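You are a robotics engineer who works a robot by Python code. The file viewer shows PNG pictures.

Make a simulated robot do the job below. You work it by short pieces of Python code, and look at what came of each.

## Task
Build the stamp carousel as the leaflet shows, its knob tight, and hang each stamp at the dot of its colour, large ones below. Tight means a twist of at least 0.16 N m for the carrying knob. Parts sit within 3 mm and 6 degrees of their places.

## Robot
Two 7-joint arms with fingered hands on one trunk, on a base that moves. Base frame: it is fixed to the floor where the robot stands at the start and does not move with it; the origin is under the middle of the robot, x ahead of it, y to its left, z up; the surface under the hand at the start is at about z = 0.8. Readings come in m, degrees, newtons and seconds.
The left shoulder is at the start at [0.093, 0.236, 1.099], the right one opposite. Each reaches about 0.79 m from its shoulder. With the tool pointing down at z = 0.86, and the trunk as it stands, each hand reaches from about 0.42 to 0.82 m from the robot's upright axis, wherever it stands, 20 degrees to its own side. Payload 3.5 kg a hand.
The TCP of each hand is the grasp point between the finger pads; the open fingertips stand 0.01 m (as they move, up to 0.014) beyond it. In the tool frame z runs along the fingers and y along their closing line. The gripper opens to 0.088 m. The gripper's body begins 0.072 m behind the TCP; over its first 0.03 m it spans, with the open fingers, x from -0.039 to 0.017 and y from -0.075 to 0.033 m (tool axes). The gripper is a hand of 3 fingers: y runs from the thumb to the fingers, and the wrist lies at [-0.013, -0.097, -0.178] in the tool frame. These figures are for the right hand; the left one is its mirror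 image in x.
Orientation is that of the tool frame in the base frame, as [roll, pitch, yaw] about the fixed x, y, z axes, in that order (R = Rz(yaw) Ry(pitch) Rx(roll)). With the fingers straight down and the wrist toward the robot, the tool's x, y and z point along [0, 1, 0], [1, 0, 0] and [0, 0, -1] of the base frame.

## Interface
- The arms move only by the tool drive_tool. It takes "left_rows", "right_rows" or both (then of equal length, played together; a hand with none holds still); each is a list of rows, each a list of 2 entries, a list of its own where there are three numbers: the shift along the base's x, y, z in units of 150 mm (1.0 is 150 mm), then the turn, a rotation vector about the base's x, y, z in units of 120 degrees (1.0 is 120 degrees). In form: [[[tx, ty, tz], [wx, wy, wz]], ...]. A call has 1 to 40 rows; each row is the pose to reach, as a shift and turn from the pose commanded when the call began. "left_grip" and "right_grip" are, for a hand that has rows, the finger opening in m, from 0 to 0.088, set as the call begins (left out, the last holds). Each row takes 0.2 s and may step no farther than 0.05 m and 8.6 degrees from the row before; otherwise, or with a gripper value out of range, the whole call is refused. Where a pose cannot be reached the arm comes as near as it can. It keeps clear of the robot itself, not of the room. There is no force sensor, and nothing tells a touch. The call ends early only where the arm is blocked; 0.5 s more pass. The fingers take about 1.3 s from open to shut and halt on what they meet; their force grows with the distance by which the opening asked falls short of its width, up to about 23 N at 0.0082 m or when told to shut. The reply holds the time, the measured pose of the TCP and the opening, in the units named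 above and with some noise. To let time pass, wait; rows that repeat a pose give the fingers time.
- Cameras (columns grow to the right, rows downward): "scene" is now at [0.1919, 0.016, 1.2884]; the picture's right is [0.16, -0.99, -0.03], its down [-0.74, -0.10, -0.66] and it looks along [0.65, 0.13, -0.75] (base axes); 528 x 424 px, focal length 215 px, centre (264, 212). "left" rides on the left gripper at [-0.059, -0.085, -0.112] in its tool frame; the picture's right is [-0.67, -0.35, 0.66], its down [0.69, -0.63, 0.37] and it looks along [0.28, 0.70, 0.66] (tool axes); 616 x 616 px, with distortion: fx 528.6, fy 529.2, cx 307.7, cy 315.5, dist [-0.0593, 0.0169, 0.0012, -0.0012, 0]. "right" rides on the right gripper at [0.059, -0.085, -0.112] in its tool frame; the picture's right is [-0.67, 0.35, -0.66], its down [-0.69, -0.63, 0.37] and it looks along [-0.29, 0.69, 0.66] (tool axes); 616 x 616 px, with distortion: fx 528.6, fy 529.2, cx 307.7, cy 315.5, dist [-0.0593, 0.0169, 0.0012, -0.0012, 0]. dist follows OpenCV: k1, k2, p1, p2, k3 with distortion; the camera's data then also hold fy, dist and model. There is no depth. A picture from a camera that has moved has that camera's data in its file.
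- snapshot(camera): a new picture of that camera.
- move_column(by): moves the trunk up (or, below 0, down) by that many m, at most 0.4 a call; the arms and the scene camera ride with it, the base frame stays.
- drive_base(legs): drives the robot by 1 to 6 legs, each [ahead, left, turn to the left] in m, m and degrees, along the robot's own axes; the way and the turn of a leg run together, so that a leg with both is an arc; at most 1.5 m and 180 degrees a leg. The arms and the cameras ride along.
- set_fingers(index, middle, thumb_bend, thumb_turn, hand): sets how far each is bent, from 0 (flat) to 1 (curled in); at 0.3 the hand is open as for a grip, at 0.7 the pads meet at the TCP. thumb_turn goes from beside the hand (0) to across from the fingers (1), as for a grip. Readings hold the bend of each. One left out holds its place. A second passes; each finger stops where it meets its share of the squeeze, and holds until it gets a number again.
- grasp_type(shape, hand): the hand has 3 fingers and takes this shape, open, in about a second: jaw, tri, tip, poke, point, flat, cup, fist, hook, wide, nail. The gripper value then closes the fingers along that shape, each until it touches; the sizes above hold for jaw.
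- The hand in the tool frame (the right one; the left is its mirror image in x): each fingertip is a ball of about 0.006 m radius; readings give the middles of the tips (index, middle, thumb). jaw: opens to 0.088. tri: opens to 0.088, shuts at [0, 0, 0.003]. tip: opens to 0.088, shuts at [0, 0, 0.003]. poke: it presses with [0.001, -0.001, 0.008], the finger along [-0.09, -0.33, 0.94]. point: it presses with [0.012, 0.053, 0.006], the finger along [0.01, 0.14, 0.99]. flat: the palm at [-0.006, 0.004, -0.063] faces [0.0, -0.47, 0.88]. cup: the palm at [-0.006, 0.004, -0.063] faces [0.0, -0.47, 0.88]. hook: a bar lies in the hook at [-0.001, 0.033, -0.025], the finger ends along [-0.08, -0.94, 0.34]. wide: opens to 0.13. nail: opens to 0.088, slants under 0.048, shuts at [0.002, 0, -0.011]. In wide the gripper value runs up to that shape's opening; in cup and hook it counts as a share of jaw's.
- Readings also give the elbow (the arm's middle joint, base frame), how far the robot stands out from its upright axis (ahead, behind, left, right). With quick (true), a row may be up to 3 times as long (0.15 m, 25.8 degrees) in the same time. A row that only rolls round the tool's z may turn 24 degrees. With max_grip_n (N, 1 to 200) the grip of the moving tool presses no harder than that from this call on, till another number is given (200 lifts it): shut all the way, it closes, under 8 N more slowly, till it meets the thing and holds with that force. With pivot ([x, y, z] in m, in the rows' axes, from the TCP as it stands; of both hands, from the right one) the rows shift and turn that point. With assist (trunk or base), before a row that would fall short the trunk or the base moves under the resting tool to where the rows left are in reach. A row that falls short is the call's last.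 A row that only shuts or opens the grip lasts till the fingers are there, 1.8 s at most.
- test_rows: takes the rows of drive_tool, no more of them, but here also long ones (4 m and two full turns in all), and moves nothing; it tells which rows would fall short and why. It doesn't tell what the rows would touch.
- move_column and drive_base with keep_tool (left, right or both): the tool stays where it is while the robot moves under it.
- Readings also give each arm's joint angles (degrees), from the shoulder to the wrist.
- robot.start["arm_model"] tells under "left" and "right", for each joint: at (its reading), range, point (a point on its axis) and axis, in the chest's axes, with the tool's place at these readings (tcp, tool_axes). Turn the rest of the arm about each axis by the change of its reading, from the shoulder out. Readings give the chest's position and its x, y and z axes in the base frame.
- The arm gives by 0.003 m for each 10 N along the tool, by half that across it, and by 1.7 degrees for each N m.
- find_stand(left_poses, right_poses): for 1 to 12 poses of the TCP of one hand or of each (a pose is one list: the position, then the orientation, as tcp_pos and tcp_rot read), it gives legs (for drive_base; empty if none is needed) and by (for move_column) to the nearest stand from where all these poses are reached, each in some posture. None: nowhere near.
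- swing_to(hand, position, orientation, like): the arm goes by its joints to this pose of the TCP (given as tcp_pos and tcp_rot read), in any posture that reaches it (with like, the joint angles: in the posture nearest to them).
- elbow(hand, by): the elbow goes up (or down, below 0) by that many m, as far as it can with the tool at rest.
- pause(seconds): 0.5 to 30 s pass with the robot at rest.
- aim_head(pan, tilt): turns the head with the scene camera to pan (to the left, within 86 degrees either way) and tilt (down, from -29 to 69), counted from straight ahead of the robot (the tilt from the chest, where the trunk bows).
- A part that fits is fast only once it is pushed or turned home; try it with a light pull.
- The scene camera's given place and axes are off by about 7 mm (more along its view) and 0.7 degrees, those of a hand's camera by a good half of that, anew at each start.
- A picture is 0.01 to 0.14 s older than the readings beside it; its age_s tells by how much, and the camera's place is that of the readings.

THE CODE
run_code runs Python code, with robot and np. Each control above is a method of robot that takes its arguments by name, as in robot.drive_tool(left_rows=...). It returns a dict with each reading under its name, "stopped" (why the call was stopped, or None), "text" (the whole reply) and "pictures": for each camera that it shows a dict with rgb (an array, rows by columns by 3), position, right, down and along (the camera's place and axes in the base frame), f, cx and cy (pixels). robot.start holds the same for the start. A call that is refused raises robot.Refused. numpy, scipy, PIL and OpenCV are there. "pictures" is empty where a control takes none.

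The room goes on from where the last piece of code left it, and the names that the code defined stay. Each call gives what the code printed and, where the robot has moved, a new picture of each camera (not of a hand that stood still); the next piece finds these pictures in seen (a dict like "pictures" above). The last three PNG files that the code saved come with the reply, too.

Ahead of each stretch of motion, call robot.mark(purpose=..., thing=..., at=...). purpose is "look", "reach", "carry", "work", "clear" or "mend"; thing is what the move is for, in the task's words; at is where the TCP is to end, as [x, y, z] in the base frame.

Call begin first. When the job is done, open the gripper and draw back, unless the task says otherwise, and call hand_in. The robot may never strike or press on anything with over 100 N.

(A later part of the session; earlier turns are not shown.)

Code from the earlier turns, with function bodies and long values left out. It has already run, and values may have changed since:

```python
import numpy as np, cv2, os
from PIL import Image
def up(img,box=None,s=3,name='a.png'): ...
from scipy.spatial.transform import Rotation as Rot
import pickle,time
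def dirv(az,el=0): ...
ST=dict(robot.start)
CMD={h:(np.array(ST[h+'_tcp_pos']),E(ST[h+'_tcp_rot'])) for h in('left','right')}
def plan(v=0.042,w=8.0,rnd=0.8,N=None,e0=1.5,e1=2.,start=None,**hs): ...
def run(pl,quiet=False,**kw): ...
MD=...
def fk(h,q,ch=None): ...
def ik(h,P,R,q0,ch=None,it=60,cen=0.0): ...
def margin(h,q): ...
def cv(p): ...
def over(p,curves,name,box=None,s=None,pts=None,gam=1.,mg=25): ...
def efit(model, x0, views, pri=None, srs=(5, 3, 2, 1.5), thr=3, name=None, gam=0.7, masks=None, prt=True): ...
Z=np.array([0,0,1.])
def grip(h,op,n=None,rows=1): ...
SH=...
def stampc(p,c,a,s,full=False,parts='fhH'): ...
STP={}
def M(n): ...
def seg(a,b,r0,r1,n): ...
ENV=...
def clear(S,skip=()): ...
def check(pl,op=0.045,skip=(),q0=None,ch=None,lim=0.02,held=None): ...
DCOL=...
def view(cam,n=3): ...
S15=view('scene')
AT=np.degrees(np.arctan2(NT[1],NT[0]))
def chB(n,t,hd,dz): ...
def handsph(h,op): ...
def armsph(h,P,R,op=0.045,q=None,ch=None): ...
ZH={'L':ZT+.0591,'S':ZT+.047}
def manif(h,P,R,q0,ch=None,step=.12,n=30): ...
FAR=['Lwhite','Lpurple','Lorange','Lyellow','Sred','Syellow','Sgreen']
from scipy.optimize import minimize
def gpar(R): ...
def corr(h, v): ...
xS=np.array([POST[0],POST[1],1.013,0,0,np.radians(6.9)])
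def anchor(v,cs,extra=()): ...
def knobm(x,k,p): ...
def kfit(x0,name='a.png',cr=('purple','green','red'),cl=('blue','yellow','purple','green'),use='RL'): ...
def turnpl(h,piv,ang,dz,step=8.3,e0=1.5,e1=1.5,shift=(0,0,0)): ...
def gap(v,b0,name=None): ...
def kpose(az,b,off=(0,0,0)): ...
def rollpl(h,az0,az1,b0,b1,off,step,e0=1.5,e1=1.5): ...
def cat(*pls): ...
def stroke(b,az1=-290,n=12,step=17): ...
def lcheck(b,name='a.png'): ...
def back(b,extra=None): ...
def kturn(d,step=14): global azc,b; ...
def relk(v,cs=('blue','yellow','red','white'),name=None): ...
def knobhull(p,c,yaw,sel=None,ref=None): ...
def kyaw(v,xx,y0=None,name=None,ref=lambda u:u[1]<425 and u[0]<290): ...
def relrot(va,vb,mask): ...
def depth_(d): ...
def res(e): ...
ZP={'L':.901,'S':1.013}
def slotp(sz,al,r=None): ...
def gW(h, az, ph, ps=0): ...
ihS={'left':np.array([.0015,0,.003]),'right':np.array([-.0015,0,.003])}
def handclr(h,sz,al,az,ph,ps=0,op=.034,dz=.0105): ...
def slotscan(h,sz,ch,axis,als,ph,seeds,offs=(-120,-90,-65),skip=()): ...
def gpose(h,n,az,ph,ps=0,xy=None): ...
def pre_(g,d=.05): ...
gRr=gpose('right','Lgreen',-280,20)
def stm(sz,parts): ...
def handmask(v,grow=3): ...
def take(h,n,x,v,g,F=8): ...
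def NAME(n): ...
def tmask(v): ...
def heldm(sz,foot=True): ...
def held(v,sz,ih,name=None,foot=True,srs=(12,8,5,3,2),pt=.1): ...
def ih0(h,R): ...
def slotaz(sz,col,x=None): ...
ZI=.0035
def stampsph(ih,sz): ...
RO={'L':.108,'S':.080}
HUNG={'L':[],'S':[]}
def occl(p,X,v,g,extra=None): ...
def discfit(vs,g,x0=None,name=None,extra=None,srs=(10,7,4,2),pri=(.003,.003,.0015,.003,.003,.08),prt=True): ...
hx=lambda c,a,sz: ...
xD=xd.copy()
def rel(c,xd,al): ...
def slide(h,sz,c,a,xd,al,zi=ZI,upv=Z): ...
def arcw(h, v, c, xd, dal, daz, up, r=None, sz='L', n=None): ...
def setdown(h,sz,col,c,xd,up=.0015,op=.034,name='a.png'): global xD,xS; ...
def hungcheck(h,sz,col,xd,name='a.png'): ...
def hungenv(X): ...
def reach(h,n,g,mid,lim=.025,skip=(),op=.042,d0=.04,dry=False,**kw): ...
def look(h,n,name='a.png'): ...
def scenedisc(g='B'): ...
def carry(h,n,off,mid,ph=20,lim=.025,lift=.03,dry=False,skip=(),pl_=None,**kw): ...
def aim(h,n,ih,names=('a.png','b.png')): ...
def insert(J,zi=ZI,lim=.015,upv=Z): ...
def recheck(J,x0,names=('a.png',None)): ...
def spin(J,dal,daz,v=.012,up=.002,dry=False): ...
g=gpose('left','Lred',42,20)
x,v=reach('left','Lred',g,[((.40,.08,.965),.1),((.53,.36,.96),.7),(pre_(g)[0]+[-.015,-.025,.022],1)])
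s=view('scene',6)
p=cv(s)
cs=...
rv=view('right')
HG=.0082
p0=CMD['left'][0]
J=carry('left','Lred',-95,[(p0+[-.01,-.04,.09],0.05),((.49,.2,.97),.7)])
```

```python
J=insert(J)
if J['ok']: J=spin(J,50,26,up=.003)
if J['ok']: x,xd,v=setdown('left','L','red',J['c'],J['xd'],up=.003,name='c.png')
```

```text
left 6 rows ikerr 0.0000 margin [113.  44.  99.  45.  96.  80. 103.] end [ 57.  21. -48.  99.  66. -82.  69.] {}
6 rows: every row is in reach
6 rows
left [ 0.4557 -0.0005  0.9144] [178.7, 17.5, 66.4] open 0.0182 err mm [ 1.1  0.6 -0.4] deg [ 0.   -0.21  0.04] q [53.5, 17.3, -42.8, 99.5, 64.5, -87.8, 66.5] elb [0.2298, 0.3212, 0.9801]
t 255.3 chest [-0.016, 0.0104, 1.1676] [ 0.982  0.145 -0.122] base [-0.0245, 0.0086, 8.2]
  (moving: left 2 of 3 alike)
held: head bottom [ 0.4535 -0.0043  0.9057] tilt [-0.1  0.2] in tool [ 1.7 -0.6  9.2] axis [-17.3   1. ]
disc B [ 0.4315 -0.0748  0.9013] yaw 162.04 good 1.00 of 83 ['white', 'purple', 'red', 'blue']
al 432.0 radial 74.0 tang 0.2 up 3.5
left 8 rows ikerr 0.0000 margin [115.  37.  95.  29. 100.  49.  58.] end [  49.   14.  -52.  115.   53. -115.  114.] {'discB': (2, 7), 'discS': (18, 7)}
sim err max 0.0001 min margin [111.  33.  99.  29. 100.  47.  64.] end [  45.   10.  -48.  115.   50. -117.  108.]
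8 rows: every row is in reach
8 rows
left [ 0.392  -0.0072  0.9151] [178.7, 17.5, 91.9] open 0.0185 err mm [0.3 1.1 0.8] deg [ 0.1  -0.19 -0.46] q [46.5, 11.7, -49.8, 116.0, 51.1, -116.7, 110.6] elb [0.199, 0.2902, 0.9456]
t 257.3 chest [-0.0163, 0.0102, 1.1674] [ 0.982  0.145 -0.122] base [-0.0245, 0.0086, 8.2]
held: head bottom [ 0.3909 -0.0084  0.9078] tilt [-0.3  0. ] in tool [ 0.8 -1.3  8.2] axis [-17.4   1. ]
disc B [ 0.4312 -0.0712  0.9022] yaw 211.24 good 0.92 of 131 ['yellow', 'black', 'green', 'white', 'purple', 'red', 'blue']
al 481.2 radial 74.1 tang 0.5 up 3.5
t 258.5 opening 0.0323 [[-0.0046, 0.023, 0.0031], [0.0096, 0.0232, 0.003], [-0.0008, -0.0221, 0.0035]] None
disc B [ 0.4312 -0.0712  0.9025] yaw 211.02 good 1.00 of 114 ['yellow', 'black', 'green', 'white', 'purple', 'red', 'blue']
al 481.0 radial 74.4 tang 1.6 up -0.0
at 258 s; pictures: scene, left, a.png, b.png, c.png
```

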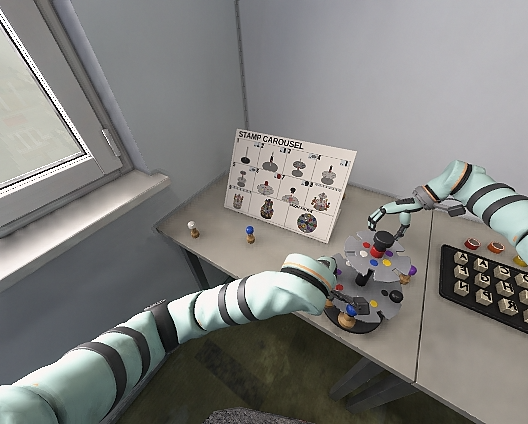

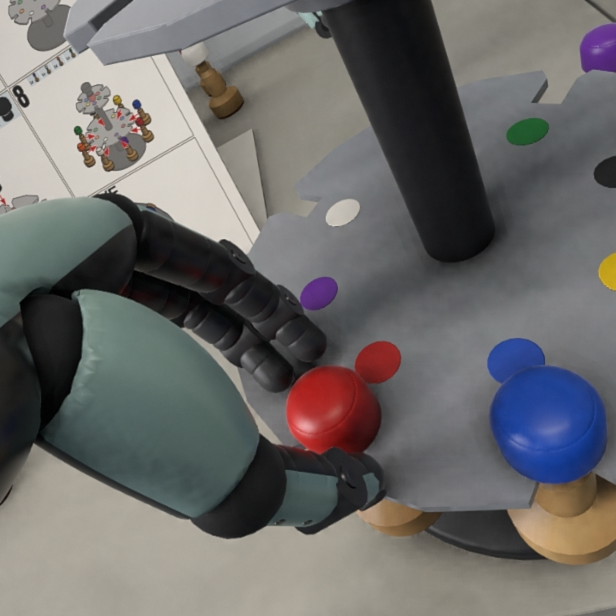

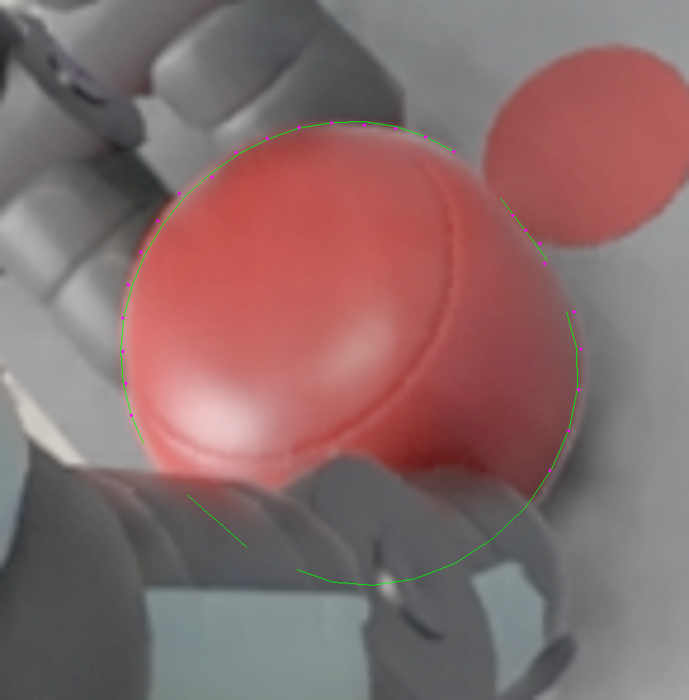

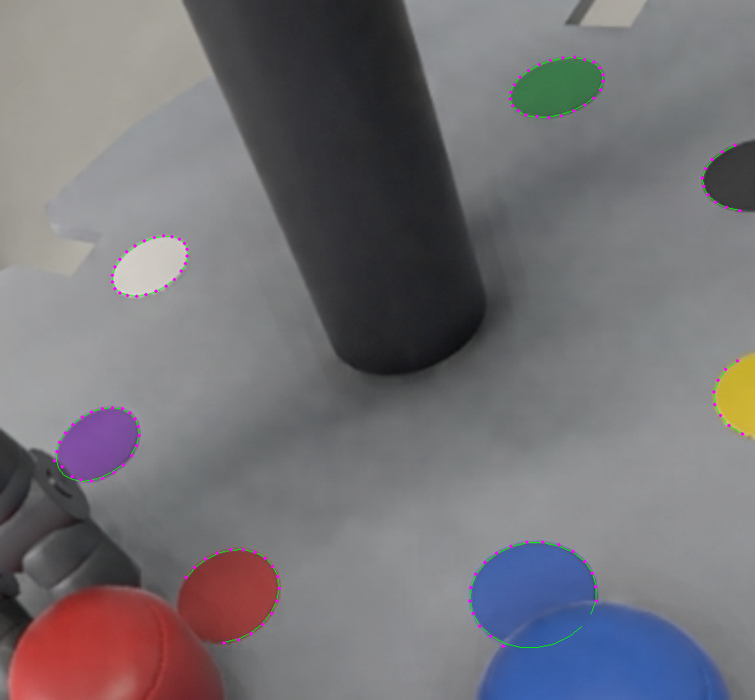

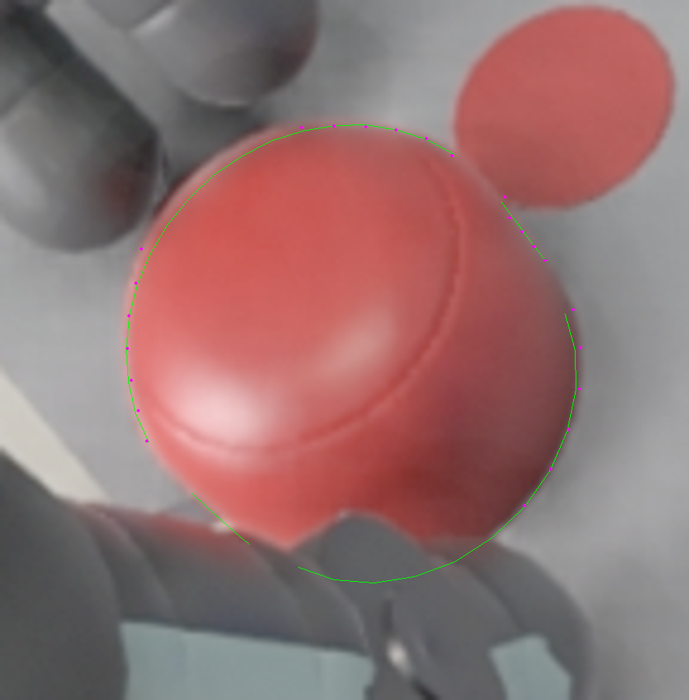

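```python
def optg2(h,P0,ch,q0,keys,phr,psi=4,op=.036,q4=28,mg=12,azr=None):
    rg=MD[h]['rg'];cache={};sg=-1 if h=='left' else 1
    def ev(x):
        k=x[:7].tobytes()
        if k not in cache:
            q=np.degrees(x[:7]);p,Rm,pts,_=fk(h,q,ch);S=handsph(h,op).copy();S[:,:3]=p+S[:,:3]@Rm.T
            F=seg(pts[5],pts[3],.038,.040,17)[1:];F[-2:,3]=.047;A=np.r_[S,F,seg(pts[3],pts[1],.05,.06,8)[1:]];d=[]
            for n in keys:
                e=ENV[n](A[:,:3])-A[:,3];d+=[e[:23].min()+.012,e[23:len(S)].min()+(.01 if 'wall' in n else 0),e[len(S):].min()]
            cache[k]=(p+Rm@ihS[h],Rm,np.array(d))
        return cache[k]
    b=[(np.radians(a+mg),np.radians(c-mg)) for a,c in rg]+[(-1,.6)];b[3]=(np.radians(q4),np.radians(138));s0,s1=np.sin(np.radians(phr))
    def ine(x):
        p,Rm,d=ev(x);l=sg*Rm[2,0];return np.r_[d*10-x[7],(l-s0)*3,(s1-l)*3,(np.sin(np.radians(psi))-Rm[2,1])*3,(np.sin(np.radians(psi))+Rm[2,1])*3,-Rm[2,2]-.7]
    s=minimize(lambda x:-x[7],np.r_[np.radians(q0),-.3],method='SLSQP',bounds=b,constraints=[{'type':'eq','fun':lambda x:(ev(x)[0]-P0)*10},{'type':'ineq','fun':ine}],options=dict(maxiter=80,ftol=1e-4,eps=1e-5))
    p,Rm,d=ev(s.x)
    if np.linalg.norm(p-P0)>1.5e-3 or ine(s.x)[-5:].min()<-.03: return None
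    return d.min(),np.degrees(s.x[:7]),Rot.from_matrix(Rm),keys[np.argmin(d)//3]
def gpar2(h,R): a=gpar(R);return np.array([a[0]+AT,-a[1] if h=='left' else a[1],a[2]])
SEEDS=[[36,96,-119,59,25,59,70],[31,88,-70,62,150,-36,-42],[52,99,-132,67,125,-37,104],[52,99,-132,67,-55,37,-76],[45,95,-125,70,-10,30,140]]
def allg(n,B,phr,**k):
    ch=chB(*B);P=np.array([*STP[n][:2],ZH[n[0]]+HG]);keys=['leaf','strut','wall','wallL']+[m for m in FAR if m!=n and m in ENV];out=[]
    for s in SEEDS:
        r=optg2('left',P,ch,ik('left',P,Rot.from_matrix(fk('left',s,ch)[1]),s,ch)[0],keys,phr,**k)
        if r and r[0]>.005 and not any(np.abs(r[1]-o[1]).max()<25 for o in out): out.append(r)
    return out
t0=time.time()
for B in [(.09,.30,-75,.12),(.12,.30,-75,.14)]:
    print(B)
    for n in FAR:
        for phr in(((12,22),(-28,-20)) if n[0]=='L' else((-20,20),)):
            for d,q,R,k in allg(n,B,phr): print('  ',n,round(d*1e3),k,gpar2('left',R).round(),q.round())
print(time.time()-t0)
```

```text
(0.09, 0.3, -75, 0.12)
   Lwhite 25 leaf [-83.  12.  -4.] [  52.   88. -129.   45.   21.   61.   75.]
   Lwhite 5 leaf [-62.  12.  -4.] [-14.  88. -21.  62. 152. -34. -24.]
   Lwhite 11 leaf [92. 22.  4.] [  69.   67. -135.   39.  -88.   93.  -41.]
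   Lwhite 24 leaf [-144.  -20.   -4.] [  51.   88. -129.   45.   15.   74.    2.]
   Lwhite 6 leaf [ 27. -20.  -4.] [  71.   74. -135.   45.  137.  -76.  111.]
   Lwhite 6 leaf [ 27. -20.  -4.] [  71.   74. -135.   45.  -85.   76. -112.]
   Lpurple 22 wall [-27.  12.  -4.] [  44.   99. -118.   63.   43.   17.  115.]
   Lpurple 16 leaf [-22.  12.  -4.] [ -6.  99. -53.  65. 152. -10.  12.]
   Lpurple 15 wall [70. 12. -4.] [  65.   83. -134.   49.  136.  -64.  155.]
   Lpurple 15 leaf [70. 12. -4.] [  65.   83. -134.   49.  -78.   64.  -60.]
   Lpurple 26 leaf [-111.  -20.   -4.] [  38.   93. -122.   47.   35.   58.   20.]
   Lpurple 9 leaf [-78. -20.  -4.] [-23.  95. -26.  66. 152. -12. -61.]
   Lpurple 15 leaf [ 11. -20.  -4.] [  64.   82. -134.   47.  127.  -55.   88.]
   Lpurple 15 leaf [ 11. -20.  -4.] [  64.   82. -134.   47.  -83.   55. -121.]
   Lpurple 19 leaf [-107.  -20.   -4.] [-10.  92. -43.  50.  -5.  44.  46.]
   Lorange 21 leaf [-76.  12.  -4.] [  4.  97. -97.  51.  30.  71.  57.]
   Lorange 25 leaf [119.  12.  -4.] [  58.   90. -135.   52.  -62.   81.  -41.]
   Lorange 20 leaf [-137.  -20.   -4.] [  3.  97. -95.  51.  21.  83. -14.]
   Lorange 24 leaf [ 59. -20.  -4.] [  55.   90. -132.   50.  152.  -77.  119.]
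   Lorange 24 leaf [ 56. -20.  -4.] [  58.   90. -135.   53.  -71.   74. -104.]
   Lyellow 25 leaf [ 38. -20.  -4.] [  24.   94. -112.   46.  145.  -52.   83.]
   Lyellow 25 leaf [ 38. -20.  -4.] [  23.   94. -111.   46.  -63.   53. -124.]
   Sred 19 wall [-75.  -8.  -4.] [  52.   87. -129.   45.   30.   35.   77.]
   Sred 14 leaf [-53.  -8.  -4.] [ 39.  93. -97.  56. 152. -15. -18.]
   Sred 12 wall [-18.   3.  -4.] [  64.   89. -135.   57.  136.  -11.   45.]
   Sred 12 wall [-35.  -7.  -4.] [  62.   89. -130.   57.  -53.   12. -160.]
   Sred 12 leaf [-56. -10.  -4.] [ 32.  93. -86.  56. -49.  16. 160.]
   Syellow 23 leaf [-121.   -4.   -4.] [  33.   93. -118.   47.   15.   76.   23.]
   Syellow 14 leaf [82. -4. -4.] [  59.   86. -127.   51.  152.  -80.  154.]
   Syellow 14 leaf [95. -3. -4.] [  57.   82. -130.   42.  -64.   88.  -71.]
   Sgreen 13 leaf [-58.  -4.  -4.] [ -3.  95. -93.  50.  49.  49.  61.]
   Sgreen 23 leaf [54. -5. -4.] [  36.   92. -120.   47.  146.  -53.  109.]
   Sgreen 23 wall [54. -5. -4.] [  37.   92. -120.   47.  -61.   53.  -99.]
   Sgreen 9 leaf [-2. -4. -4.] [  44.  101. -135.   67.   34.    3.  146.]
(0.12, 0.3, -75, 0.14)
   Lwhite 42 strut [-85.  12.  -4.] [  56.   88. -135.   54.   28.   55.   69.]
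   Lwhite 19 leaf [-66.  12.  -4.] [-15.  88. -23.  67. 152. -29. -28.]
   Lwhite 17 leaf [94. 12. -4.] [  70.   72. -135.   48.  -76.   84.  -40.]
   Lwhite 41 strut [-147.  -20.   -4.] [  55.   88. -135.   54.   20.   68.   -3.]
   Lwhite 10 leaf [-123.  -20.   -4.] [-21.  84. -11.  70. 152. -37. -94.]
   Lwhite 16 leaf [ 33. -20.  -4.] [  69.   72. -135.   48.  140.  -78.  120.]
   Lwhite 16 leaf [ 34. -20.  -4.] [  69.   71. -135.   47.  -84.   78. -104.]
   Lpurple 25 wall [-21.  12.  -4.] [  3. 101. -67.  73.  80.  -1.  83.]
   Lpurple 26 wall [-20.  12.  -4.] [ 17. 101. -84.  74. 149.   1.  16.]
   Lpurple 23 leaf [57. 12. -4.] [  68.   88. -135.   66.  113.  -52.  160.]
   Lpurple 26 wall [63. 12. -4.] [  67.   86. -134.   62.  -90.   57.  -48.]
   Lpurple 26 wall [-20.  13.  -4.] [ 14. 101. -81.  74. 113.   1.  51.]
   Lpurple 38 Sred [-132.  -25.   -4.] [  31.   89. -119.   45.   31.   71.   -5.]
   Lpurple 19 leaf [-93. -20.  -4.] [-31.  86. -10.  67. 152. -21. -79.]
   Lpurple 23 wall [ -2. -20.  -4.] [  66.   88. -133.   65.  101.  -46.   98.]
   Lpurple 23 leaf [ -2. -20.  -4.] [  67.   87. -135.   65. -102.   45. -106.]
   Lpurple 19 leaf [-72. -20.  -4.] [ 10. 102. -74.  77. -56.  -5. 160.]
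   Lorange 40 strut [-92.  12.  -4.] [  2.  94. -91.  50.  19.  75.  47.]
   Lorange 36 leaf [129.  17.  -4.] [  42.   92. -110.   57.  -76.   85.  -23.]
   Lorange 39 strut [-152.  -20.   -4.] [  3.  94. -94.  50.  10.  87. -25.]
   Lorange 40 leaf [ 61. -20.  -4.] [  58.   90. -135.   58.  149.  -72.  125.]
   Lorange 40 leaf [ 61. -20.  -4.] [  58.   90. -135.   59.  -71.   72.  -96.]
   Lyellow 19 leaf [-44.  12.  -4.] [-25.  89. -79.  44.  49.  63.  72.]
   Lyellow 19 leaf [67. 12. -1.] [  43.  101. -135.   74.  109.  -29.  155.]
   Lyellow 5 leaf [41. 12. -4.] [  37.  104. -135.   79.   31.   -8. -160.]
   Lyellow 18 leaf [-106.  -20.   -4.] [-33.  87. -63.  43.  33.  73.   2.]
   Lyellow 42 leaf [ 40. -20.  -4.] [  24.   96. -110.   56.  135.  -50.   94.]
   Lyellow 42 leaf [ 40. -20.  -4.] [  24.   96. -110.   56.  -71.   50. -112.]
   Sred 34 wall [-90. -14.  -4.] [  42.   91. -111.   56.   30.   28.   55.]
   Sred 25 wall [-71. -13.  -4.] [ 22.  93. -77.  63. 152. -10. -44.]
   Sred 19 leaf [36.  2. -4.] [  64.   78. -132.   50.  125.  -53.  128.]
   Sred 19 leaf [37.  2. -4.] [  65.   77. -135.   49.  -80.   52.  -81.]
   Sred 15 wall [-15.  10.  -1.] [  60.   91. -131.   69.   28.   -9.  156.]
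   Syellow 40 strut [-125.   -4.   -4.] [  39.   93. -127.   55.   20.   71.   16.]
   Syellow 7 leaf [-91.  -0.  -4.] [-41.  79.   5.  69. 152. -42. -63.]
   Syellow 29 wall [77. -9. -4.] [  61.   85. -132.   56.  152.  -76.  149.]
   Syellow 29 leaf [77. -9. -4.] [  60.   85. -131.   56.  -72.   77.  -74.]
   Sgreen 30 leaf [-76.  -4.  -4.] [ -4.  92. -95.  47.  44.  61.  43.]
   Sgreen 8 leaf [-43.  -1.  -4.] [-54.  78.   3.  63. 152. -19. -36.]
   Sgreen 38 wall [ 42. -10.  -4.] [  46.   93. -132.   59.  135.  -42.  104.]
   Sgreen 38 leaf [ 41. -10.  -4.] [  43.   94. -127.   59.  -70.   43.  -97.]
14.700756072998047
at 258 s; pictures: none, as the robot has not moved
```

```python
def famA(n,B,phr,seed=[36,93,-119,55,25,59,60]):
    ch=chB(*B);P=np.array([*STP[n][:2],ZH[n[0]]+HG]);keys=['leaf','strut','wall','wallL']+[m for m in FAR if m!=n and m in ENV]
    return optg2('left',P,ch,ik('left',P,Rot.from_matrix(fk('left',seed,ch)[1]),seed,ch)[0],keys,phr)
t0=time.time()
for nn in(.09,.12):
  for t_,hd,dz in((.34,-70,.12),(.34,-85,.12),(.38,-70,.12),(.38,-85,.12),(.38,-85,.07),(.38,-85,.17),(.42,-85,.12),(.42,-100,.12)):
    B=(nn,t_,hd,dz);out=[]
    for n in FAR:
        r=famA(n,B,(-26,-20) if n=='Lpurple' else(11,22) if n[0]=='L' else(-20,20))
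        out.append('%s %s'%(n[:3],'--' if r is None else '%2d(%4d q3 %4d)'%(r[0]*1e3,gpar2('left',r[2])[0],r[1][2])))
    print(B,' '.join(out))
print(time.time()-t0)
```

```text
(0.09, 0.34, -70, 0.12) Lwh 21( -73 q3 -135) Lpu 26(-110 q3 -134) Lor 27( -90 q3 -123) Lye 14( -44 q3 -104) Sre 13( -66 q3 -134) Sye 23(-120 q3 -133) Sgr 19( -62 q3 -122)
(0.09, 0.34, -85, 0.12) Lwh 25( -85 q3  -96) Lpu 26(-110 q3  -89) Lor 23( -78 q3  -53) Lye  6( -30 q3  -54) Sre 19( -74 q3 -106) Sye 23(-120 q3  -86) Sgr 14( -58 q3  -59)
(0.09, 0.38, -70, 0.12) Lwh 18( -71 q3 -135) Lpu 26(-110 q3 -135) Lor 30( -91 q3 -134) Lye 21( -48 q3 -112) Sre  7( -70 q3 -134) Sye 24(-121 q3 -134) Sgr 24( -77 q3 -124)
(0.09, 0.38, -85, 0.12) Lwh 24( -75 q3 -115) Lpu 28(-111 q3  -95) Lor 28( -90 q3  -71) Lye 14( -44 q3  -58) Sre 17( -71 q3 -112) Sye 25(-121 q3  -93) Sgr 20( -62 q3  -56)
(0.09, 0.38, -85, 0.07) Lwh 23( -83 q3 -120) Lpu 24(-119 q3  -84) Lor 24( -88 q3  -40) Lye  9( -40 q3  -55) Sre 17( -71 q3 -129) Sye 22(-120 q3  -76) Sgr 16( -67 q3  -41)
(0.09, 0.38, -85, 0.17) Lwh 20( -73 q3 -106) Lpu 25(-100 q3 -102) Lor 27( -80 q3  -80) Lye 13( -35 q3  -66) Sre  9( -44 q3 -111) Sye 23(-109 q3  -94) Sgr 19( -62 q3  -77)
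(0.09, 0.42, -85, 0.12) Lwh 21( -73 q3 -121) Lpu 28(-111 q3 -107) Lor 31( -90 q3  -77) Lye 21( -48 q3  -55) Sre 13( -62 q3 -116) Sye 25(-121 q3 -100) Sgr 24( -77 q3  -71)
(0.09, 0.42, -100, 0.12) Lwh 18( -73 q3  -55) Lpu 21( -99 q3  -41) Lor 20( -78 q3  -47) Lye  4( -28 q3  -67) Sre 10( -59 q3  -66) Sye 18(-107 q3  -38) Sgr 13( -59 q3  -51)
(0.12, 0.34, -70, 0.12) Lwh 39( -84 q3 -134) Lpu 38(-133 q3 -115) Lor 42( -91 q3 -120) Lye 31( -59 q3 -105) Sre 33( -93 q3 -124) Sye 42(-129 q3 -135) Sgr 37( -80 q3 -112)
(0.12, 0.34, -85, 0.12) Lwh 41( -91 q3  -91) Lpu 38(-133 q3 -123) Lor 38( -98 q3  -86) Lye 21( -45 q3  -53) Sre 34( -88 q3 -117) Sye 41(-135 q3  -88) Sgr 31( -76 q3  -58)
(0.12, 0.38, -70, 0.12) Lwh 36( -84 q3 -124) Lpu 38(-133 q3 -115) Lor 43( -83 q3 -134) Lye 39( -63 q3 -115) Sre 30( -94 q3 -133) Sye 42(-127 q3 -134) Sgr 39( -72 q3 -111)
(0.12, 0.38, -85, 0.12) Lwh 41( -87 q3  -92) Lpu 38(-133 q3 -134) Lor 43(-101 q3  -92) Lye 30( -58 q3  -56) Sre 33( -89 q3 -104) Sye 43(-135 q3  -93) Sgr 37( -79 q3  -70)
(0.12, 0.38, -85, 0.07) Lwh 36( -96 q3 -119) Lpu 38(-132 q3 -126) Lor 39(-108 q3  -76) Lye 24( -53 q3  -59) Sre 33( -92 q3 -126) Sye 38(-126 q3 -119) Sgr 32( -87 q3  -59)
(0.12, 0.38, -85, 0.17) Lwh 39( -87 q3 -108) Lpu 38(-133 q3 -101) Lor 43( -90 q3  -87) Lye 30( -51 q3  -66) Sre 32( -90 q3 -106) Sye 42(-128 q3  -94) Sgr 37( -80 q3  -73)
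(0.12, 0.42, -85, 0.12) Lwh 39( -87 q3 -100) Lpu 38(-133 q3 -127) Lor 44(-100 q3  -78) Lye 39( -63 q3  -56) Sre 33( -92 q3 -109) Sye 43(-130 q3 -106) Sgr 39( -73 q3 -123)
(0.12, 0.42, -100, 0.12) Lwh 36( -88 q3  -51) Lpu 36(-125 q3  -41) Lor 39( -93 q3  -49) Lye 19( -43 q3  -70) Sre 30( -88 q3  -54) Sye 37(-125 q3  -37) Sgr 29( -75 q3  -56)
12.441600322723389
at 258 s; pictures: none, as the robot has not moved
```

```python
B=(.105,.39,-74,.12);chb=chB(*B)
def fam2(sz,als,ph,offs):
    for al in als:
        out=[]
        for o in offs:
            az=al+o;R=gW('left',az,ph);P=slotp(sz,al)+Z*.0115-R.apply(ihS['left']);best=None
            for s in([84,80,-121,103,-21,26,103],[88,58,-121,81,-34,63,72],[80,50,-117,80,-103,99,-9]):
                for q in manif('left',P,R,s,chb,.25,6):
                    if q[5]<8 or q[2]>-85: continue
                    A=armsph('left',P,R,.034,q,chb);c=clear(A[len(handsph('left',.034)):],('table','hung','Lgreen'));d=min(c.values());mg=min(margin('left',q).min(),q[3]-15);sc=min(d*1e3,30)+min(mg,25)
                    if d>.015 and mg>8 and(best is None or sc>best[0]): best=(sc,q)
            if best: out.append('%d:%s'%(az,best[1].round().astype(int).tolist()))
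        print(al,' '.join(out))
print('lean away from camera');fam2('L',range(-150,100,25),17,(-125,-95,-65))
print('lean to camera');fam2('L',range(-300,-90,25),-25,(70,90,110))
```

```text
lean away from camera
-150 -275:[96, 21, -118, 55, -89, 118, -1] -245:[91, 26, -113, 49, -77, 116, 18] -215:[92, 34, -117, 56, -53, 97, 46]
-125 -250:[83, 22, -92, 34, -115, 138, -1] -220:[81, 31, -92, 40, -89, 119, 34] -190:[89, 42, -115, 57, -43, 83, 64]
-100 -225:[87, 23, -127, 25, -63, 125, 12] -195:[87, 39, -116, 46, -47, 96, 52] -165:[88, 52, -115, 67, -32, 63, 85]
-75 -200:[86, 38, -118, 40, -52, 105, 41] -170:[87, 53, -115, 62, -36, 73, 75] -140:[90, 63, -118, 82, -22, 39, 105]
-50 -175:[86, 55, -115, 61, -39, 79, 68] -145:[88, 66, -117, 80, -25, 46, 97] -115:[90, 74, -120, 98, -33, 12, 143]
-25 -150:[87, 70, -117, 83, -28, 51, 91] -120:[89, 78, -120, 99, -26, 18, 127] -90:[64, 84, -88, 114, -143, 30, -109]
0 -125:[87, 83, -119, 103, -28, 21, 121] -95:[62, 89, -88, 118, -140, 24, -114]
25 -100:[60, 92, -89, 122, -140, 21, -117]
50 
75 10:[105, 43, -128, 126, -135, 98, -1]
lean to camera
-300 -230:[90, 78, -122, 104, -41, 58, 10] -210:[89, 84, -122, 113, -33, 39, 26] -190:[89, 88, -124, 121, -27, 17, 44]
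-275 -205:[89, 83, -122, 120, -34, 27, 39] -185:[78, 88, -111, 128, -81, 10, 105]
-250 -180:[66, 84, -94, 132, -131, 19, 154]
-225 
-200 -90:[114, 27, -132, 123, -153, 84, -81]
-175 -85:[112, 28, -129, 114, -147, 83, -87] -65:[108, 26, -123, 105, -136, 94, -88]
-150 -80:[109, 29, -128, 107, -143, 83, -92] -60:[106, 27, -123, 97, -133, 94, -93] -40:[103, 25, -119, 85, -125, 104, -93]
-125 -55:[99, 31, -116, 90, -139, 101, -102] -35:[101, 26, -120, 78, -124, 104, -97] -15:[98, 23, -119, 65, -117, 114, -97]
-100 -30:[99, 28, -120, 74, -123, 104, -99] -10:[96, 25, -119, 60, -117, 114, -100] 10:[92, 22, -117, 45, -115, 127, -101]
at 258 s; pictures: none, as the robot has not moved
```

```python
fam2('L',range(-375,-300,18),-25,(70,90,110))
v=view('right');x=efit(stm('L','fH'),[*STP['Lgreen'][:2],ZH['L']],[cv(v)],pri=[.006,.006,.001],srs=(12,8,5,3,2),name='a.png')
R=gRr[1];P=np.array([x[0],x[1],x[2]+HG])-R.apply(ihS['right'])+corr('right',v)
pL,RL=CMD['left']
pl=plan(right=[(P-R.apply(Z)*.022,R),(P,R,.55)],left=[(pL-RL.apply(Z)*.045,RL,.9),(pL-RL.apply(Z)*.06+dirv(121)*.03,RL,1.5)],v=.025,rnd=.5);check(pl,op={'left':.034,'right':.042})
```

```text
-375 -305:[89, 45, -116, 58, -93, 123, -69] -285:[89, 48, -121, 57, -75, 116, -54] -265:[87, 55, -116, 62, -65, 106, -35]
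-357 -287:[90, 52, -120, 67, -76, 111, -50] -267:[87, 59, -116, 70, -66, 103, -32] -247:[84, 67, -112, 77, -55, 89, -13]
-339 -269:[88, 62, -115, 78, -67, 99, -29] -249:[85, 70, -113, 84, -56, 86, -11] -229:[89, 75, -121, 92, -39, 67, 2]
-321 -251:[85, 71, -113, 90, -57, 83, -9] -231:[90, 77, -121, 98, -41, 64, 4] -211:[88, 83, -121, 106, -32, 46, 21]
-303 -233:[90, 77, -122, 102, -42, 61, 7] -213:[89, 83, -122, 111, -34, 43, 23] -193:[87, 88, -121, 119, -30, 22, 42]
fit [ 0.5731 -0.1278  0.8577] sd [0.05 0.2  0.38] n 62 med 0.20 inl 0.77
right 5 rows ikerr 0.0000 margin [94. 64. 80. 32. 76. 64. 84.] end [ 72.  43. -67.  40. -81.  93.  88.] {'Lgreen': (8, 3)}
left 5 rows ikerr 0.0001 margin [113.  35.  98.  17.  94.  35.  49.] end [  53.   21.  -46.  127.   70. -128.  123.] {'discB': (8, 0), 'discS': (14, 1), 'hung': (3, 0)}
at 258 s; pictures: a.png
```

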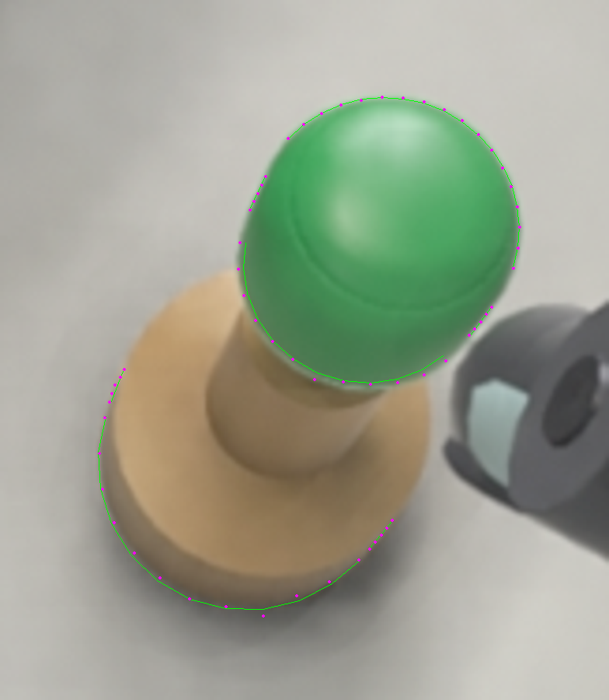

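```python
import inspect
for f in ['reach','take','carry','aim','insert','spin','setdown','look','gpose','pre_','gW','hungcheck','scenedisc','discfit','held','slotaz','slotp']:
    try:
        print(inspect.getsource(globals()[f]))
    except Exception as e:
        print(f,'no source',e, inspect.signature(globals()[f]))
```

```text
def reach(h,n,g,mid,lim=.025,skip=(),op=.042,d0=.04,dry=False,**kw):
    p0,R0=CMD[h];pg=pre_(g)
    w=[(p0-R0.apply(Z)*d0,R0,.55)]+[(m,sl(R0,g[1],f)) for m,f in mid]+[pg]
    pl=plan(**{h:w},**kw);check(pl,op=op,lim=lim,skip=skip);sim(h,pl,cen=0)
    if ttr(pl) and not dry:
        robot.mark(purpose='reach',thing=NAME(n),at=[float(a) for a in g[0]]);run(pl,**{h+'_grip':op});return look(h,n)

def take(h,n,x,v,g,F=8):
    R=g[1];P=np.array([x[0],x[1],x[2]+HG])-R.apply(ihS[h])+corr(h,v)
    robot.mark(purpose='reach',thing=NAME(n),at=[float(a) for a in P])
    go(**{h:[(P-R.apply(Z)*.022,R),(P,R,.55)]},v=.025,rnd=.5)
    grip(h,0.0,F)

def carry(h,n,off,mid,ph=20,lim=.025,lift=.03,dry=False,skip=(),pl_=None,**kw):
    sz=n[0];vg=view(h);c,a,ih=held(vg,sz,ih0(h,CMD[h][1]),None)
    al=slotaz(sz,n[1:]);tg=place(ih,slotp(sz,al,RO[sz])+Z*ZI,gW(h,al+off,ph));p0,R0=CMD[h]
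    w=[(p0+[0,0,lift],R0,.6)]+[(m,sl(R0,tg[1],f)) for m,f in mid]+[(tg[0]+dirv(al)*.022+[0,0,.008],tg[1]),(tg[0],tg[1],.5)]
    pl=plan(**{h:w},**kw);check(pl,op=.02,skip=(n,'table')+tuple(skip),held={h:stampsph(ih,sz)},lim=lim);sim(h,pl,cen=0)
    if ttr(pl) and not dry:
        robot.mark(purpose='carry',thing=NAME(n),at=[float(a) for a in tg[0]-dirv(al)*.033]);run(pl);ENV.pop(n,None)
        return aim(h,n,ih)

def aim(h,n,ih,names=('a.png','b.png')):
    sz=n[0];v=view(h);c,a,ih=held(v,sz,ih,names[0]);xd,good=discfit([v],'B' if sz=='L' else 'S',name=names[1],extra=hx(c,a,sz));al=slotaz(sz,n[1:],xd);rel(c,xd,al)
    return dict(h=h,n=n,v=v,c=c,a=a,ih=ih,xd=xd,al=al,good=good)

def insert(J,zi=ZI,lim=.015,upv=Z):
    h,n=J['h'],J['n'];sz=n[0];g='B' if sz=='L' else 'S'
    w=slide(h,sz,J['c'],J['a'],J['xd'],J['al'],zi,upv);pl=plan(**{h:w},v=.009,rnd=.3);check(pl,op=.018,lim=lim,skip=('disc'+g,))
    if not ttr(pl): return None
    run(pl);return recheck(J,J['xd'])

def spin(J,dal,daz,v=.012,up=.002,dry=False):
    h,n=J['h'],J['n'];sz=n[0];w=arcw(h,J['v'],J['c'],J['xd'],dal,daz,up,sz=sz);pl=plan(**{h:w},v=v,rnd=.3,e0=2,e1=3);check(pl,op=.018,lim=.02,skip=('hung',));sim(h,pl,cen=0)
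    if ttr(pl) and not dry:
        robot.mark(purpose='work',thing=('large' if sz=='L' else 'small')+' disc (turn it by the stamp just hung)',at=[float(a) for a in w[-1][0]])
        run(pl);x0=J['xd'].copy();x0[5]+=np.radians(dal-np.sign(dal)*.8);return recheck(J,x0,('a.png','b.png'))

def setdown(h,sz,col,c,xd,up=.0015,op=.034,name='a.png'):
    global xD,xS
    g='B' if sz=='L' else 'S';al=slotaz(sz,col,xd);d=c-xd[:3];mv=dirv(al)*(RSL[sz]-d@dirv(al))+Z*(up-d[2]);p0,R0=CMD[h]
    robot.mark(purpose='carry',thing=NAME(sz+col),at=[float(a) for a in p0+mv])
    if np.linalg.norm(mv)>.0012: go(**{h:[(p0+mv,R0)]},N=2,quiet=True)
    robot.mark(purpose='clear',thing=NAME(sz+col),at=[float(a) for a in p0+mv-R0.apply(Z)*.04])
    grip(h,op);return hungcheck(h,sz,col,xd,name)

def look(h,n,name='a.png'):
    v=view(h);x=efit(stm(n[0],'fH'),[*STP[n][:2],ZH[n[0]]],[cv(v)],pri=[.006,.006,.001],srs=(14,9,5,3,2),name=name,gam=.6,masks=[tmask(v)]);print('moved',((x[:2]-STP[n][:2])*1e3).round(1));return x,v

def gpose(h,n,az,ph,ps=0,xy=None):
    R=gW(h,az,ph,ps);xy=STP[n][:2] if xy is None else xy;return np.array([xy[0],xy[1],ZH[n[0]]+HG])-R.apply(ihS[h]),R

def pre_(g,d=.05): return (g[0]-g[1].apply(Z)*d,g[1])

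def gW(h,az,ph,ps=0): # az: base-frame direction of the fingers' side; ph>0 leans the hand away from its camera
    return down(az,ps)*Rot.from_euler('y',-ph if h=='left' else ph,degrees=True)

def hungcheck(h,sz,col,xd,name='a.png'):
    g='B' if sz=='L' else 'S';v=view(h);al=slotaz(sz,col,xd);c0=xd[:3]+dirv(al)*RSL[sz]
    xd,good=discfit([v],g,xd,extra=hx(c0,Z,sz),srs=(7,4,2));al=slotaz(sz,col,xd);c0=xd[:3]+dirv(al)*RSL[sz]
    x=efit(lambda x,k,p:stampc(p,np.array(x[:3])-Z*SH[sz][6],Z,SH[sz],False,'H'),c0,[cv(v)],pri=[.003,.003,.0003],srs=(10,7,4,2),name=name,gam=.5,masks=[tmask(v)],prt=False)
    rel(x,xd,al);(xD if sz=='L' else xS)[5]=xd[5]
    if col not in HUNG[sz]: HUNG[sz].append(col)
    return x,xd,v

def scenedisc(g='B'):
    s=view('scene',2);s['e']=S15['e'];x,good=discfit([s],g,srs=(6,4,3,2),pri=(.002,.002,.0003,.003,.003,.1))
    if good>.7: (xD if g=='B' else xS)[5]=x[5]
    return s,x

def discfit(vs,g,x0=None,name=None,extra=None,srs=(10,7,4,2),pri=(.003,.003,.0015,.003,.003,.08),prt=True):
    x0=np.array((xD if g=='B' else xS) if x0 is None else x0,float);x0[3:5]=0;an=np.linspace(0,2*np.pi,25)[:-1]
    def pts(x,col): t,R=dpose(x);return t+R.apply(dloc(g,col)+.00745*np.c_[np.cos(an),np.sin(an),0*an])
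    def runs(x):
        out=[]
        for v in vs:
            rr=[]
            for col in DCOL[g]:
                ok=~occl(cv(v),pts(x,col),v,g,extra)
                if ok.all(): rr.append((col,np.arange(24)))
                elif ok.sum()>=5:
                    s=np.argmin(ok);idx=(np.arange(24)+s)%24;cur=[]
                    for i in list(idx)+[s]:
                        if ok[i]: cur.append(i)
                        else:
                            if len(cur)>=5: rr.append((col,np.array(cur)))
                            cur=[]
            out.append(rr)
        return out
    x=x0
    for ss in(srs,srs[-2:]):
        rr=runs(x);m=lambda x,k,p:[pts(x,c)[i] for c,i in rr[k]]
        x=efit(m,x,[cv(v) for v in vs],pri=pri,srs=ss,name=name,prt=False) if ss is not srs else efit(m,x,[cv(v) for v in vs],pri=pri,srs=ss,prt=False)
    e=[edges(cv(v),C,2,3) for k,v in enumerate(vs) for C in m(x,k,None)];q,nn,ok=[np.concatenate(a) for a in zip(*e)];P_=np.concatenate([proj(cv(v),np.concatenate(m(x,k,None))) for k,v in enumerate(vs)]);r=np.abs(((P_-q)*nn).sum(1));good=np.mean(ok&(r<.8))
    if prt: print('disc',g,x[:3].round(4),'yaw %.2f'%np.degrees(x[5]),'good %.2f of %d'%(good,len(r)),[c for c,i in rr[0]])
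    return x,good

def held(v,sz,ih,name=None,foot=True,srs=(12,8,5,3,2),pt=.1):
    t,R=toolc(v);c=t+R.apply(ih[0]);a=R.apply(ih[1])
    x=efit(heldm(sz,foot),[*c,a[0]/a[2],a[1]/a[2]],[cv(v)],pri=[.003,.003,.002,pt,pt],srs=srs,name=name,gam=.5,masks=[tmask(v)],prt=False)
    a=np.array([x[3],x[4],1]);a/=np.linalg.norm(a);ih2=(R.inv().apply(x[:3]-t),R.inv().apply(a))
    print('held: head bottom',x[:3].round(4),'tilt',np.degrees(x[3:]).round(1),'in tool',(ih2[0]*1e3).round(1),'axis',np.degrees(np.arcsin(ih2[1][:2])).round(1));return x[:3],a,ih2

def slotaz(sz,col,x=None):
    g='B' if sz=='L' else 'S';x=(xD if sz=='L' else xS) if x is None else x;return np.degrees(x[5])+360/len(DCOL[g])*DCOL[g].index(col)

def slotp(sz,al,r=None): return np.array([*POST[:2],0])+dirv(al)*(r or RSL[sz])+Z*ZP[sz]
at 258 s; pictures: none, as the robot has not moved
```

```python
print(type(pl), {k:(len(v), np.round(v[-1][0],4)) for k,v in pl.items()} if isinstance(pl,dict) else pl)
print(CMD['left'][0],CMD['right'][0],P)
print(RO,ZI,ZP,ZH,SH,ihS,HUNG,DCOL)
print(list(ENV.keys()))
print(np.degrees(xD[5]),np.degrees(xS[5]))
for k,v in seen.items(): print(k,v['rgb'].shape)
from PIL import Image
Image.fromarray(view('scene',2)['rgb']).save('a.png') if 'rgb' in view('scene',2) else print(view('scene').keys())
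```

```text
Traceback (most recent call last):
  File "code191", line 1, in <module>
    print(type(pl), {k:(len(v), np.round(v[-1][0],4)) for k,v in pl.items()} if isinstance(pl,dict) else pl)
                                ~~~~~~~~^^^^^^^^^^^^
TypeError: Argument 'other' has incorrect type (expected scipy.spatial.transform._rotation.Rotation, got float)
at 258 s; pictures: none, as the robot has not moved
```

```python
print({k:(len(v[0]), np.round(v[0][0],4),np.round(v[0][-1],4)) for k,v in pl.items()})
print(CMD['left'][0],CMD['right'][0],P)
print(RO,ZI,ZP,ZH,SH,ihS,HUNG,DCOL)
print(list(ENV.keys()))
print(np.degrees(xD[5]),np.degrees(xS[5]))
print(ST.keys())
```

```text
{'right': (5, array([ 0.5877, -0.1307,  0.9095]), array([ 0.5731, -0.1282,  0.8711])), 'left': (5, array([ 0.3915, -0.0062,  0.9209]), array([0.3743, 0.0355, 0.9715]))}
[ 0.3917 -0.0083  0.9143] [ 0.5902 -0.1312  0.9158] [ 0.5731 -0.1282  0.8711]
{'L': 0.108, 'S': 0.08} 0.0035 {'L': 0.901, 'S': 1.013} {'L': np.float64(0.8584720530677723), 'S': np.float64(0.8463720530677723)} {'L': array([0.0179, 0.0153, 0.0089, 0.0204, 0.0434, 0.0049, 0.0591, 0.0124, 0.0106, 0.0076]), 'S': array([0.0134, 0.0151, 0.0089, 0.0203, 0.0313, 0.0049, 0.047 , 0.0124, 0.0106, 0.0076])} {'left': array([0.0015, 0.    , 0.003 ]), 'right': array([-0.0015,  0.    ,  0.003 ])} {'L': ['black', 'blue', 'red'], 'S': []} {'B': ['yellow', 'black', 'green', 'orange', 'white', 'purple', 'red', 'blue'], 'S': ['blue', 'yellow', 'purple', 'green', 'red', 'white']}
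['table', 'wall', 'wallL', 'sill', 'leaf', 'base', 'strut', 'tray', 'cups', 'knob', 'collar', 'tubeS', 'Sblue', 'Lgreen', 'Spurple', 'Lwhite', 'Sred', 'Lpurple', 'Swhite', 'discB', 'tubeL2', 'discS', 'Syellow', 'Lorange', 'Sgreen', 'Lyellow', 'hung']
211.0192487249625 8.5
dict_keys(['stopped', 'text', 't', 'left_tcp_pos', 'left_tcp_rot', 'left_opening', 'left_shape', 'left_bend', 'left_fingertips', 'left_joint angles', 'left_elbow', 'right_tcp_pos', 'right_tcp_rot', 'right_opening', 'right_shape', 'right_bend', 'right_fingertips', 'right_joint angles', 'right_elbow', 'trunk travel left (down, up)', 'robot x, y, heading', 'stands out', 'chest position', 'chest axes', 'head pan, tilt', 'arm_model', "left joints allow a turn about the tool's z of", "right joints allow a turn about the tool's z of", 'stopped in leg 1'])
at 258 s; pictures: none, as the robot has not moved
```

```python
robot.mark(purpose='reach',thing='large green stamp',at=[float(a) for a in P])
run(pl);grip('right',0,8)
v=view('right');c,a,ih=held(v,'L',ih0('right',CMD['right'][1]),'a.png')
s=view('scene',2);Image.fromarray(s['rgb']).resize((1056,848),Image.LANCZOS).save('b.png')
```

```text
5 rows
right [ 0.5713 -0.1281  0.8711] [179.9, -20.2, 170.3] open 0.0416 err mm [-1.8  0.1  0. ] deg [0.13 0.18 0.27] q [68.7, 42.4, -56.4, 42.1, -92.1, 96.2, 89.4] elb [0.3494, -0.3019, 1.0902]
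left [0.3741 0.0369 0.9709] [178.6, 17.6, 92.0] open 0.0327 err mm [-0.2  1.4 -0.6] deg [-0.   -0.29 -0.33] q [49.3, 16.7, -42.7, 127.5, 69.3, -132.9, 120.3] elb [0.2122, 0.3177, 0.9613]
t 259.9 chest [-0.0162, 0.0104, 1.1671] [ 0.982  0.145 -0.122] base [-0.0245, 0.0086, 8.2]
t 262.2 opening 0.0197 [[0.0044, 0.0132, 0.0026], [-0.0093, 0.0143, 0.0035], [-0.0004, -0.0174, 0.002]] None
  (moving: right 2 of 3 alike)
held: head bottom [ 0.5734 -0.1292  0.8585] tilt [ 1.5 -1.6] in tool [-4.5 -1.6  9.3] axis [18.4 -1.4]
at 262 s; pictures: scene, right, left, a.png, b.png
```

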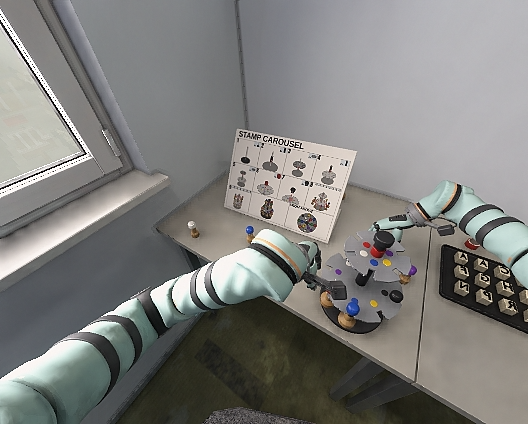

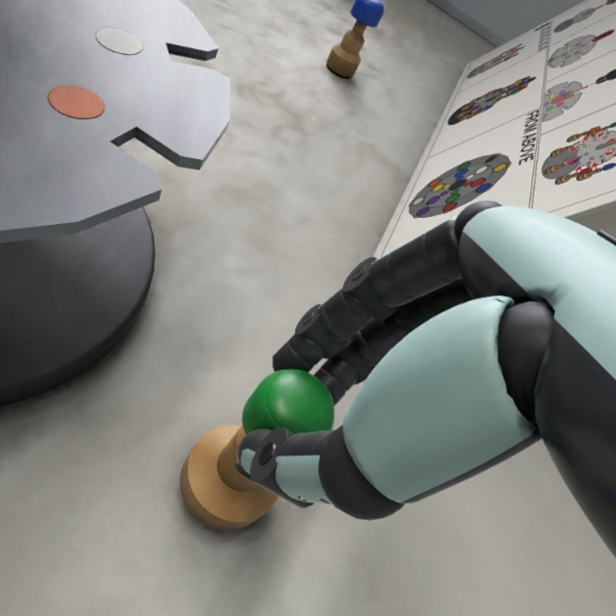

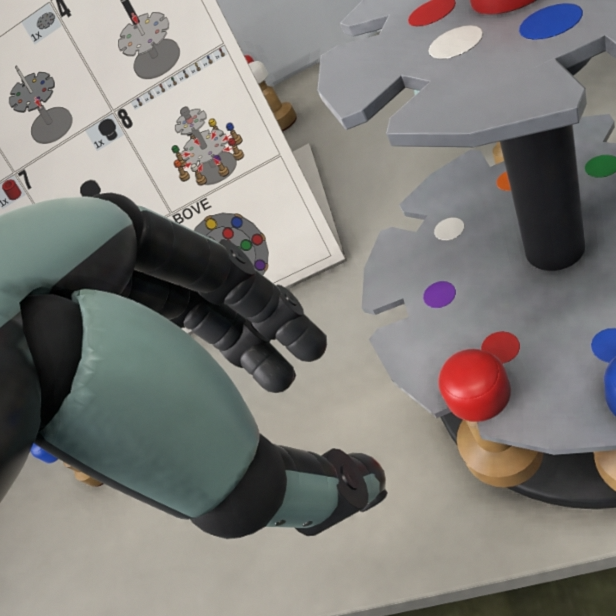

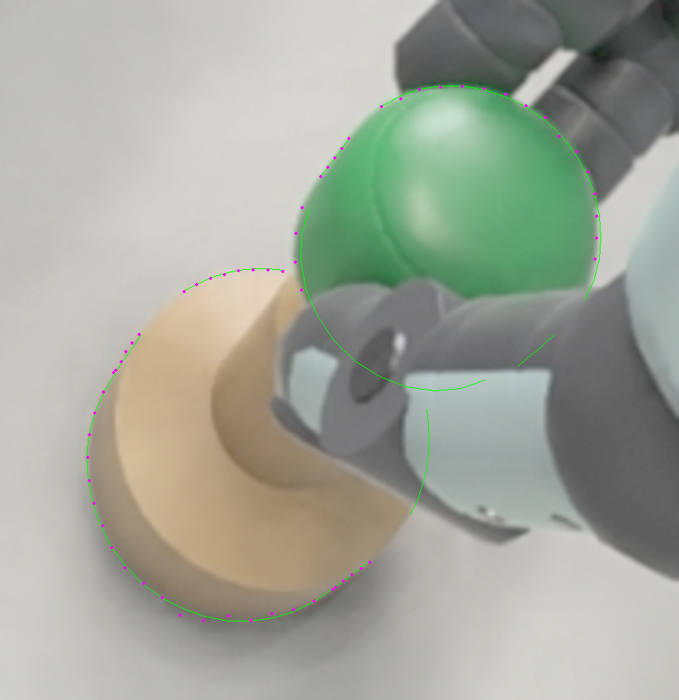

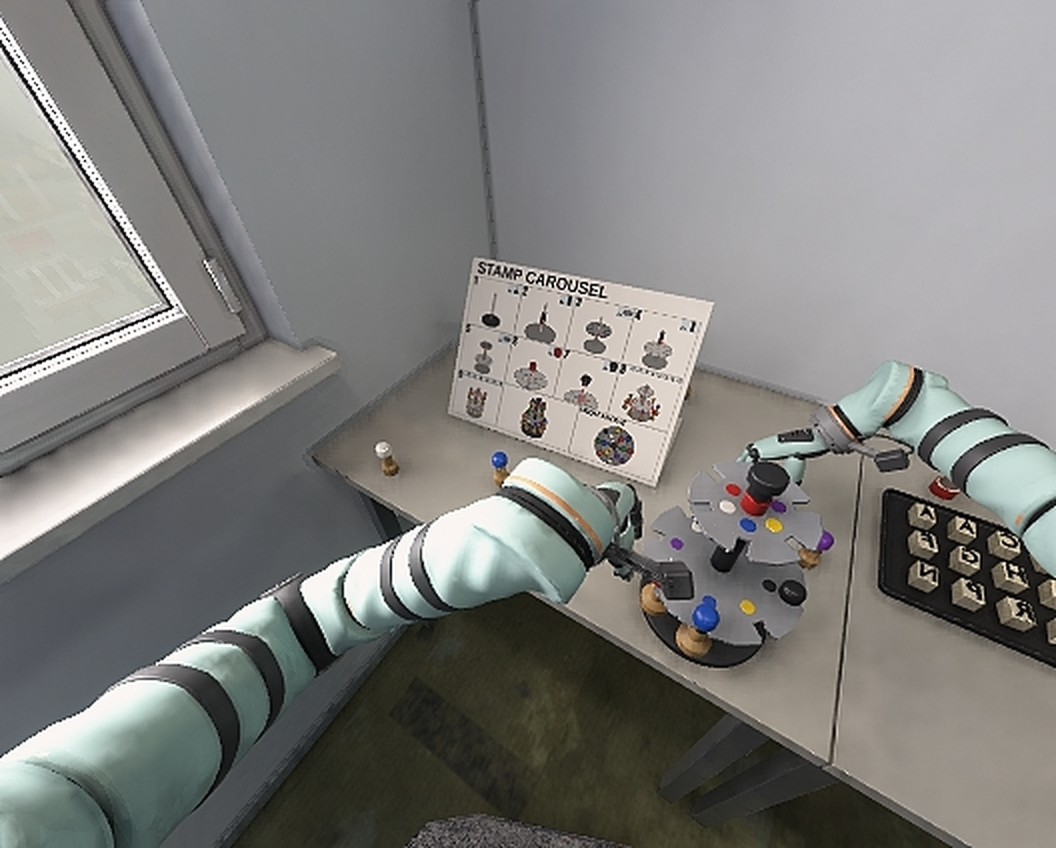

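```python
s,x=scenedisc('B')
al=slotaz('L','green');print(al, slotp('L',al,RO['L']))
for off in(110,120):
    carry('right','Lgreen',off,mid=[((0.55,-0.17,0.915),.5)],dry=True,lim=.04)
```

```text
disc B [ 0.4312 -0.0718  0.901 ] yaw 210.97 good 1.00 of 56 ['yellow', 'black', 'white']
300.97080933388 [ 0.4871 -0.1657  0.901 ]
held: head bottom [ 0.5734 -0.1292  0.8585] tilt [ 1.5 -1.6] in tool [-4.5 -1.6  9.4] axis [18.4 -1.4]
right 8 rows ikerr 0.0000 margin [100.  66.  88.  40.  74.  69.  20.] end [ 55.  76. -58.  99. -85.  55. 152.] {'base': (26, 7), 'Spurple': (7, 4), 'discB': (7, 7), 'hung': (39, 7)}
sim err max 0.0001 min margin [101.  65.  91.  40.  67.  68.  20.] end [ 45.  70. -42.  99. -97.  65. 152.]
8 rows: every row is in reach
  (moving: right 1 of 3 alike)
held: head bottom [ 0.5734 -0.1293  0.8586] tilt [ 1.5 -1.6] in tool [-4.4 -1.7  9.3] axis [18.4 -1.4]
right 7 rows ikerr 0.0000 margin [100.  66.  88.  39.  74.  68.  35.] end [ 57.  73. -57.  94. -82.  64. 137.] {'base': (26, 6), 'Spurple': (7, 3), 'discB': (6, 6), 'hung': (39, 6)}
sim err max 0.0001 min margin [101.  65.  91.  40.  71.  68.  35.] end [ 49.  68. -43.  93. -93.  72. 137.]
7 rows: every row is in reach
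at 262 s; pictures: scene
```

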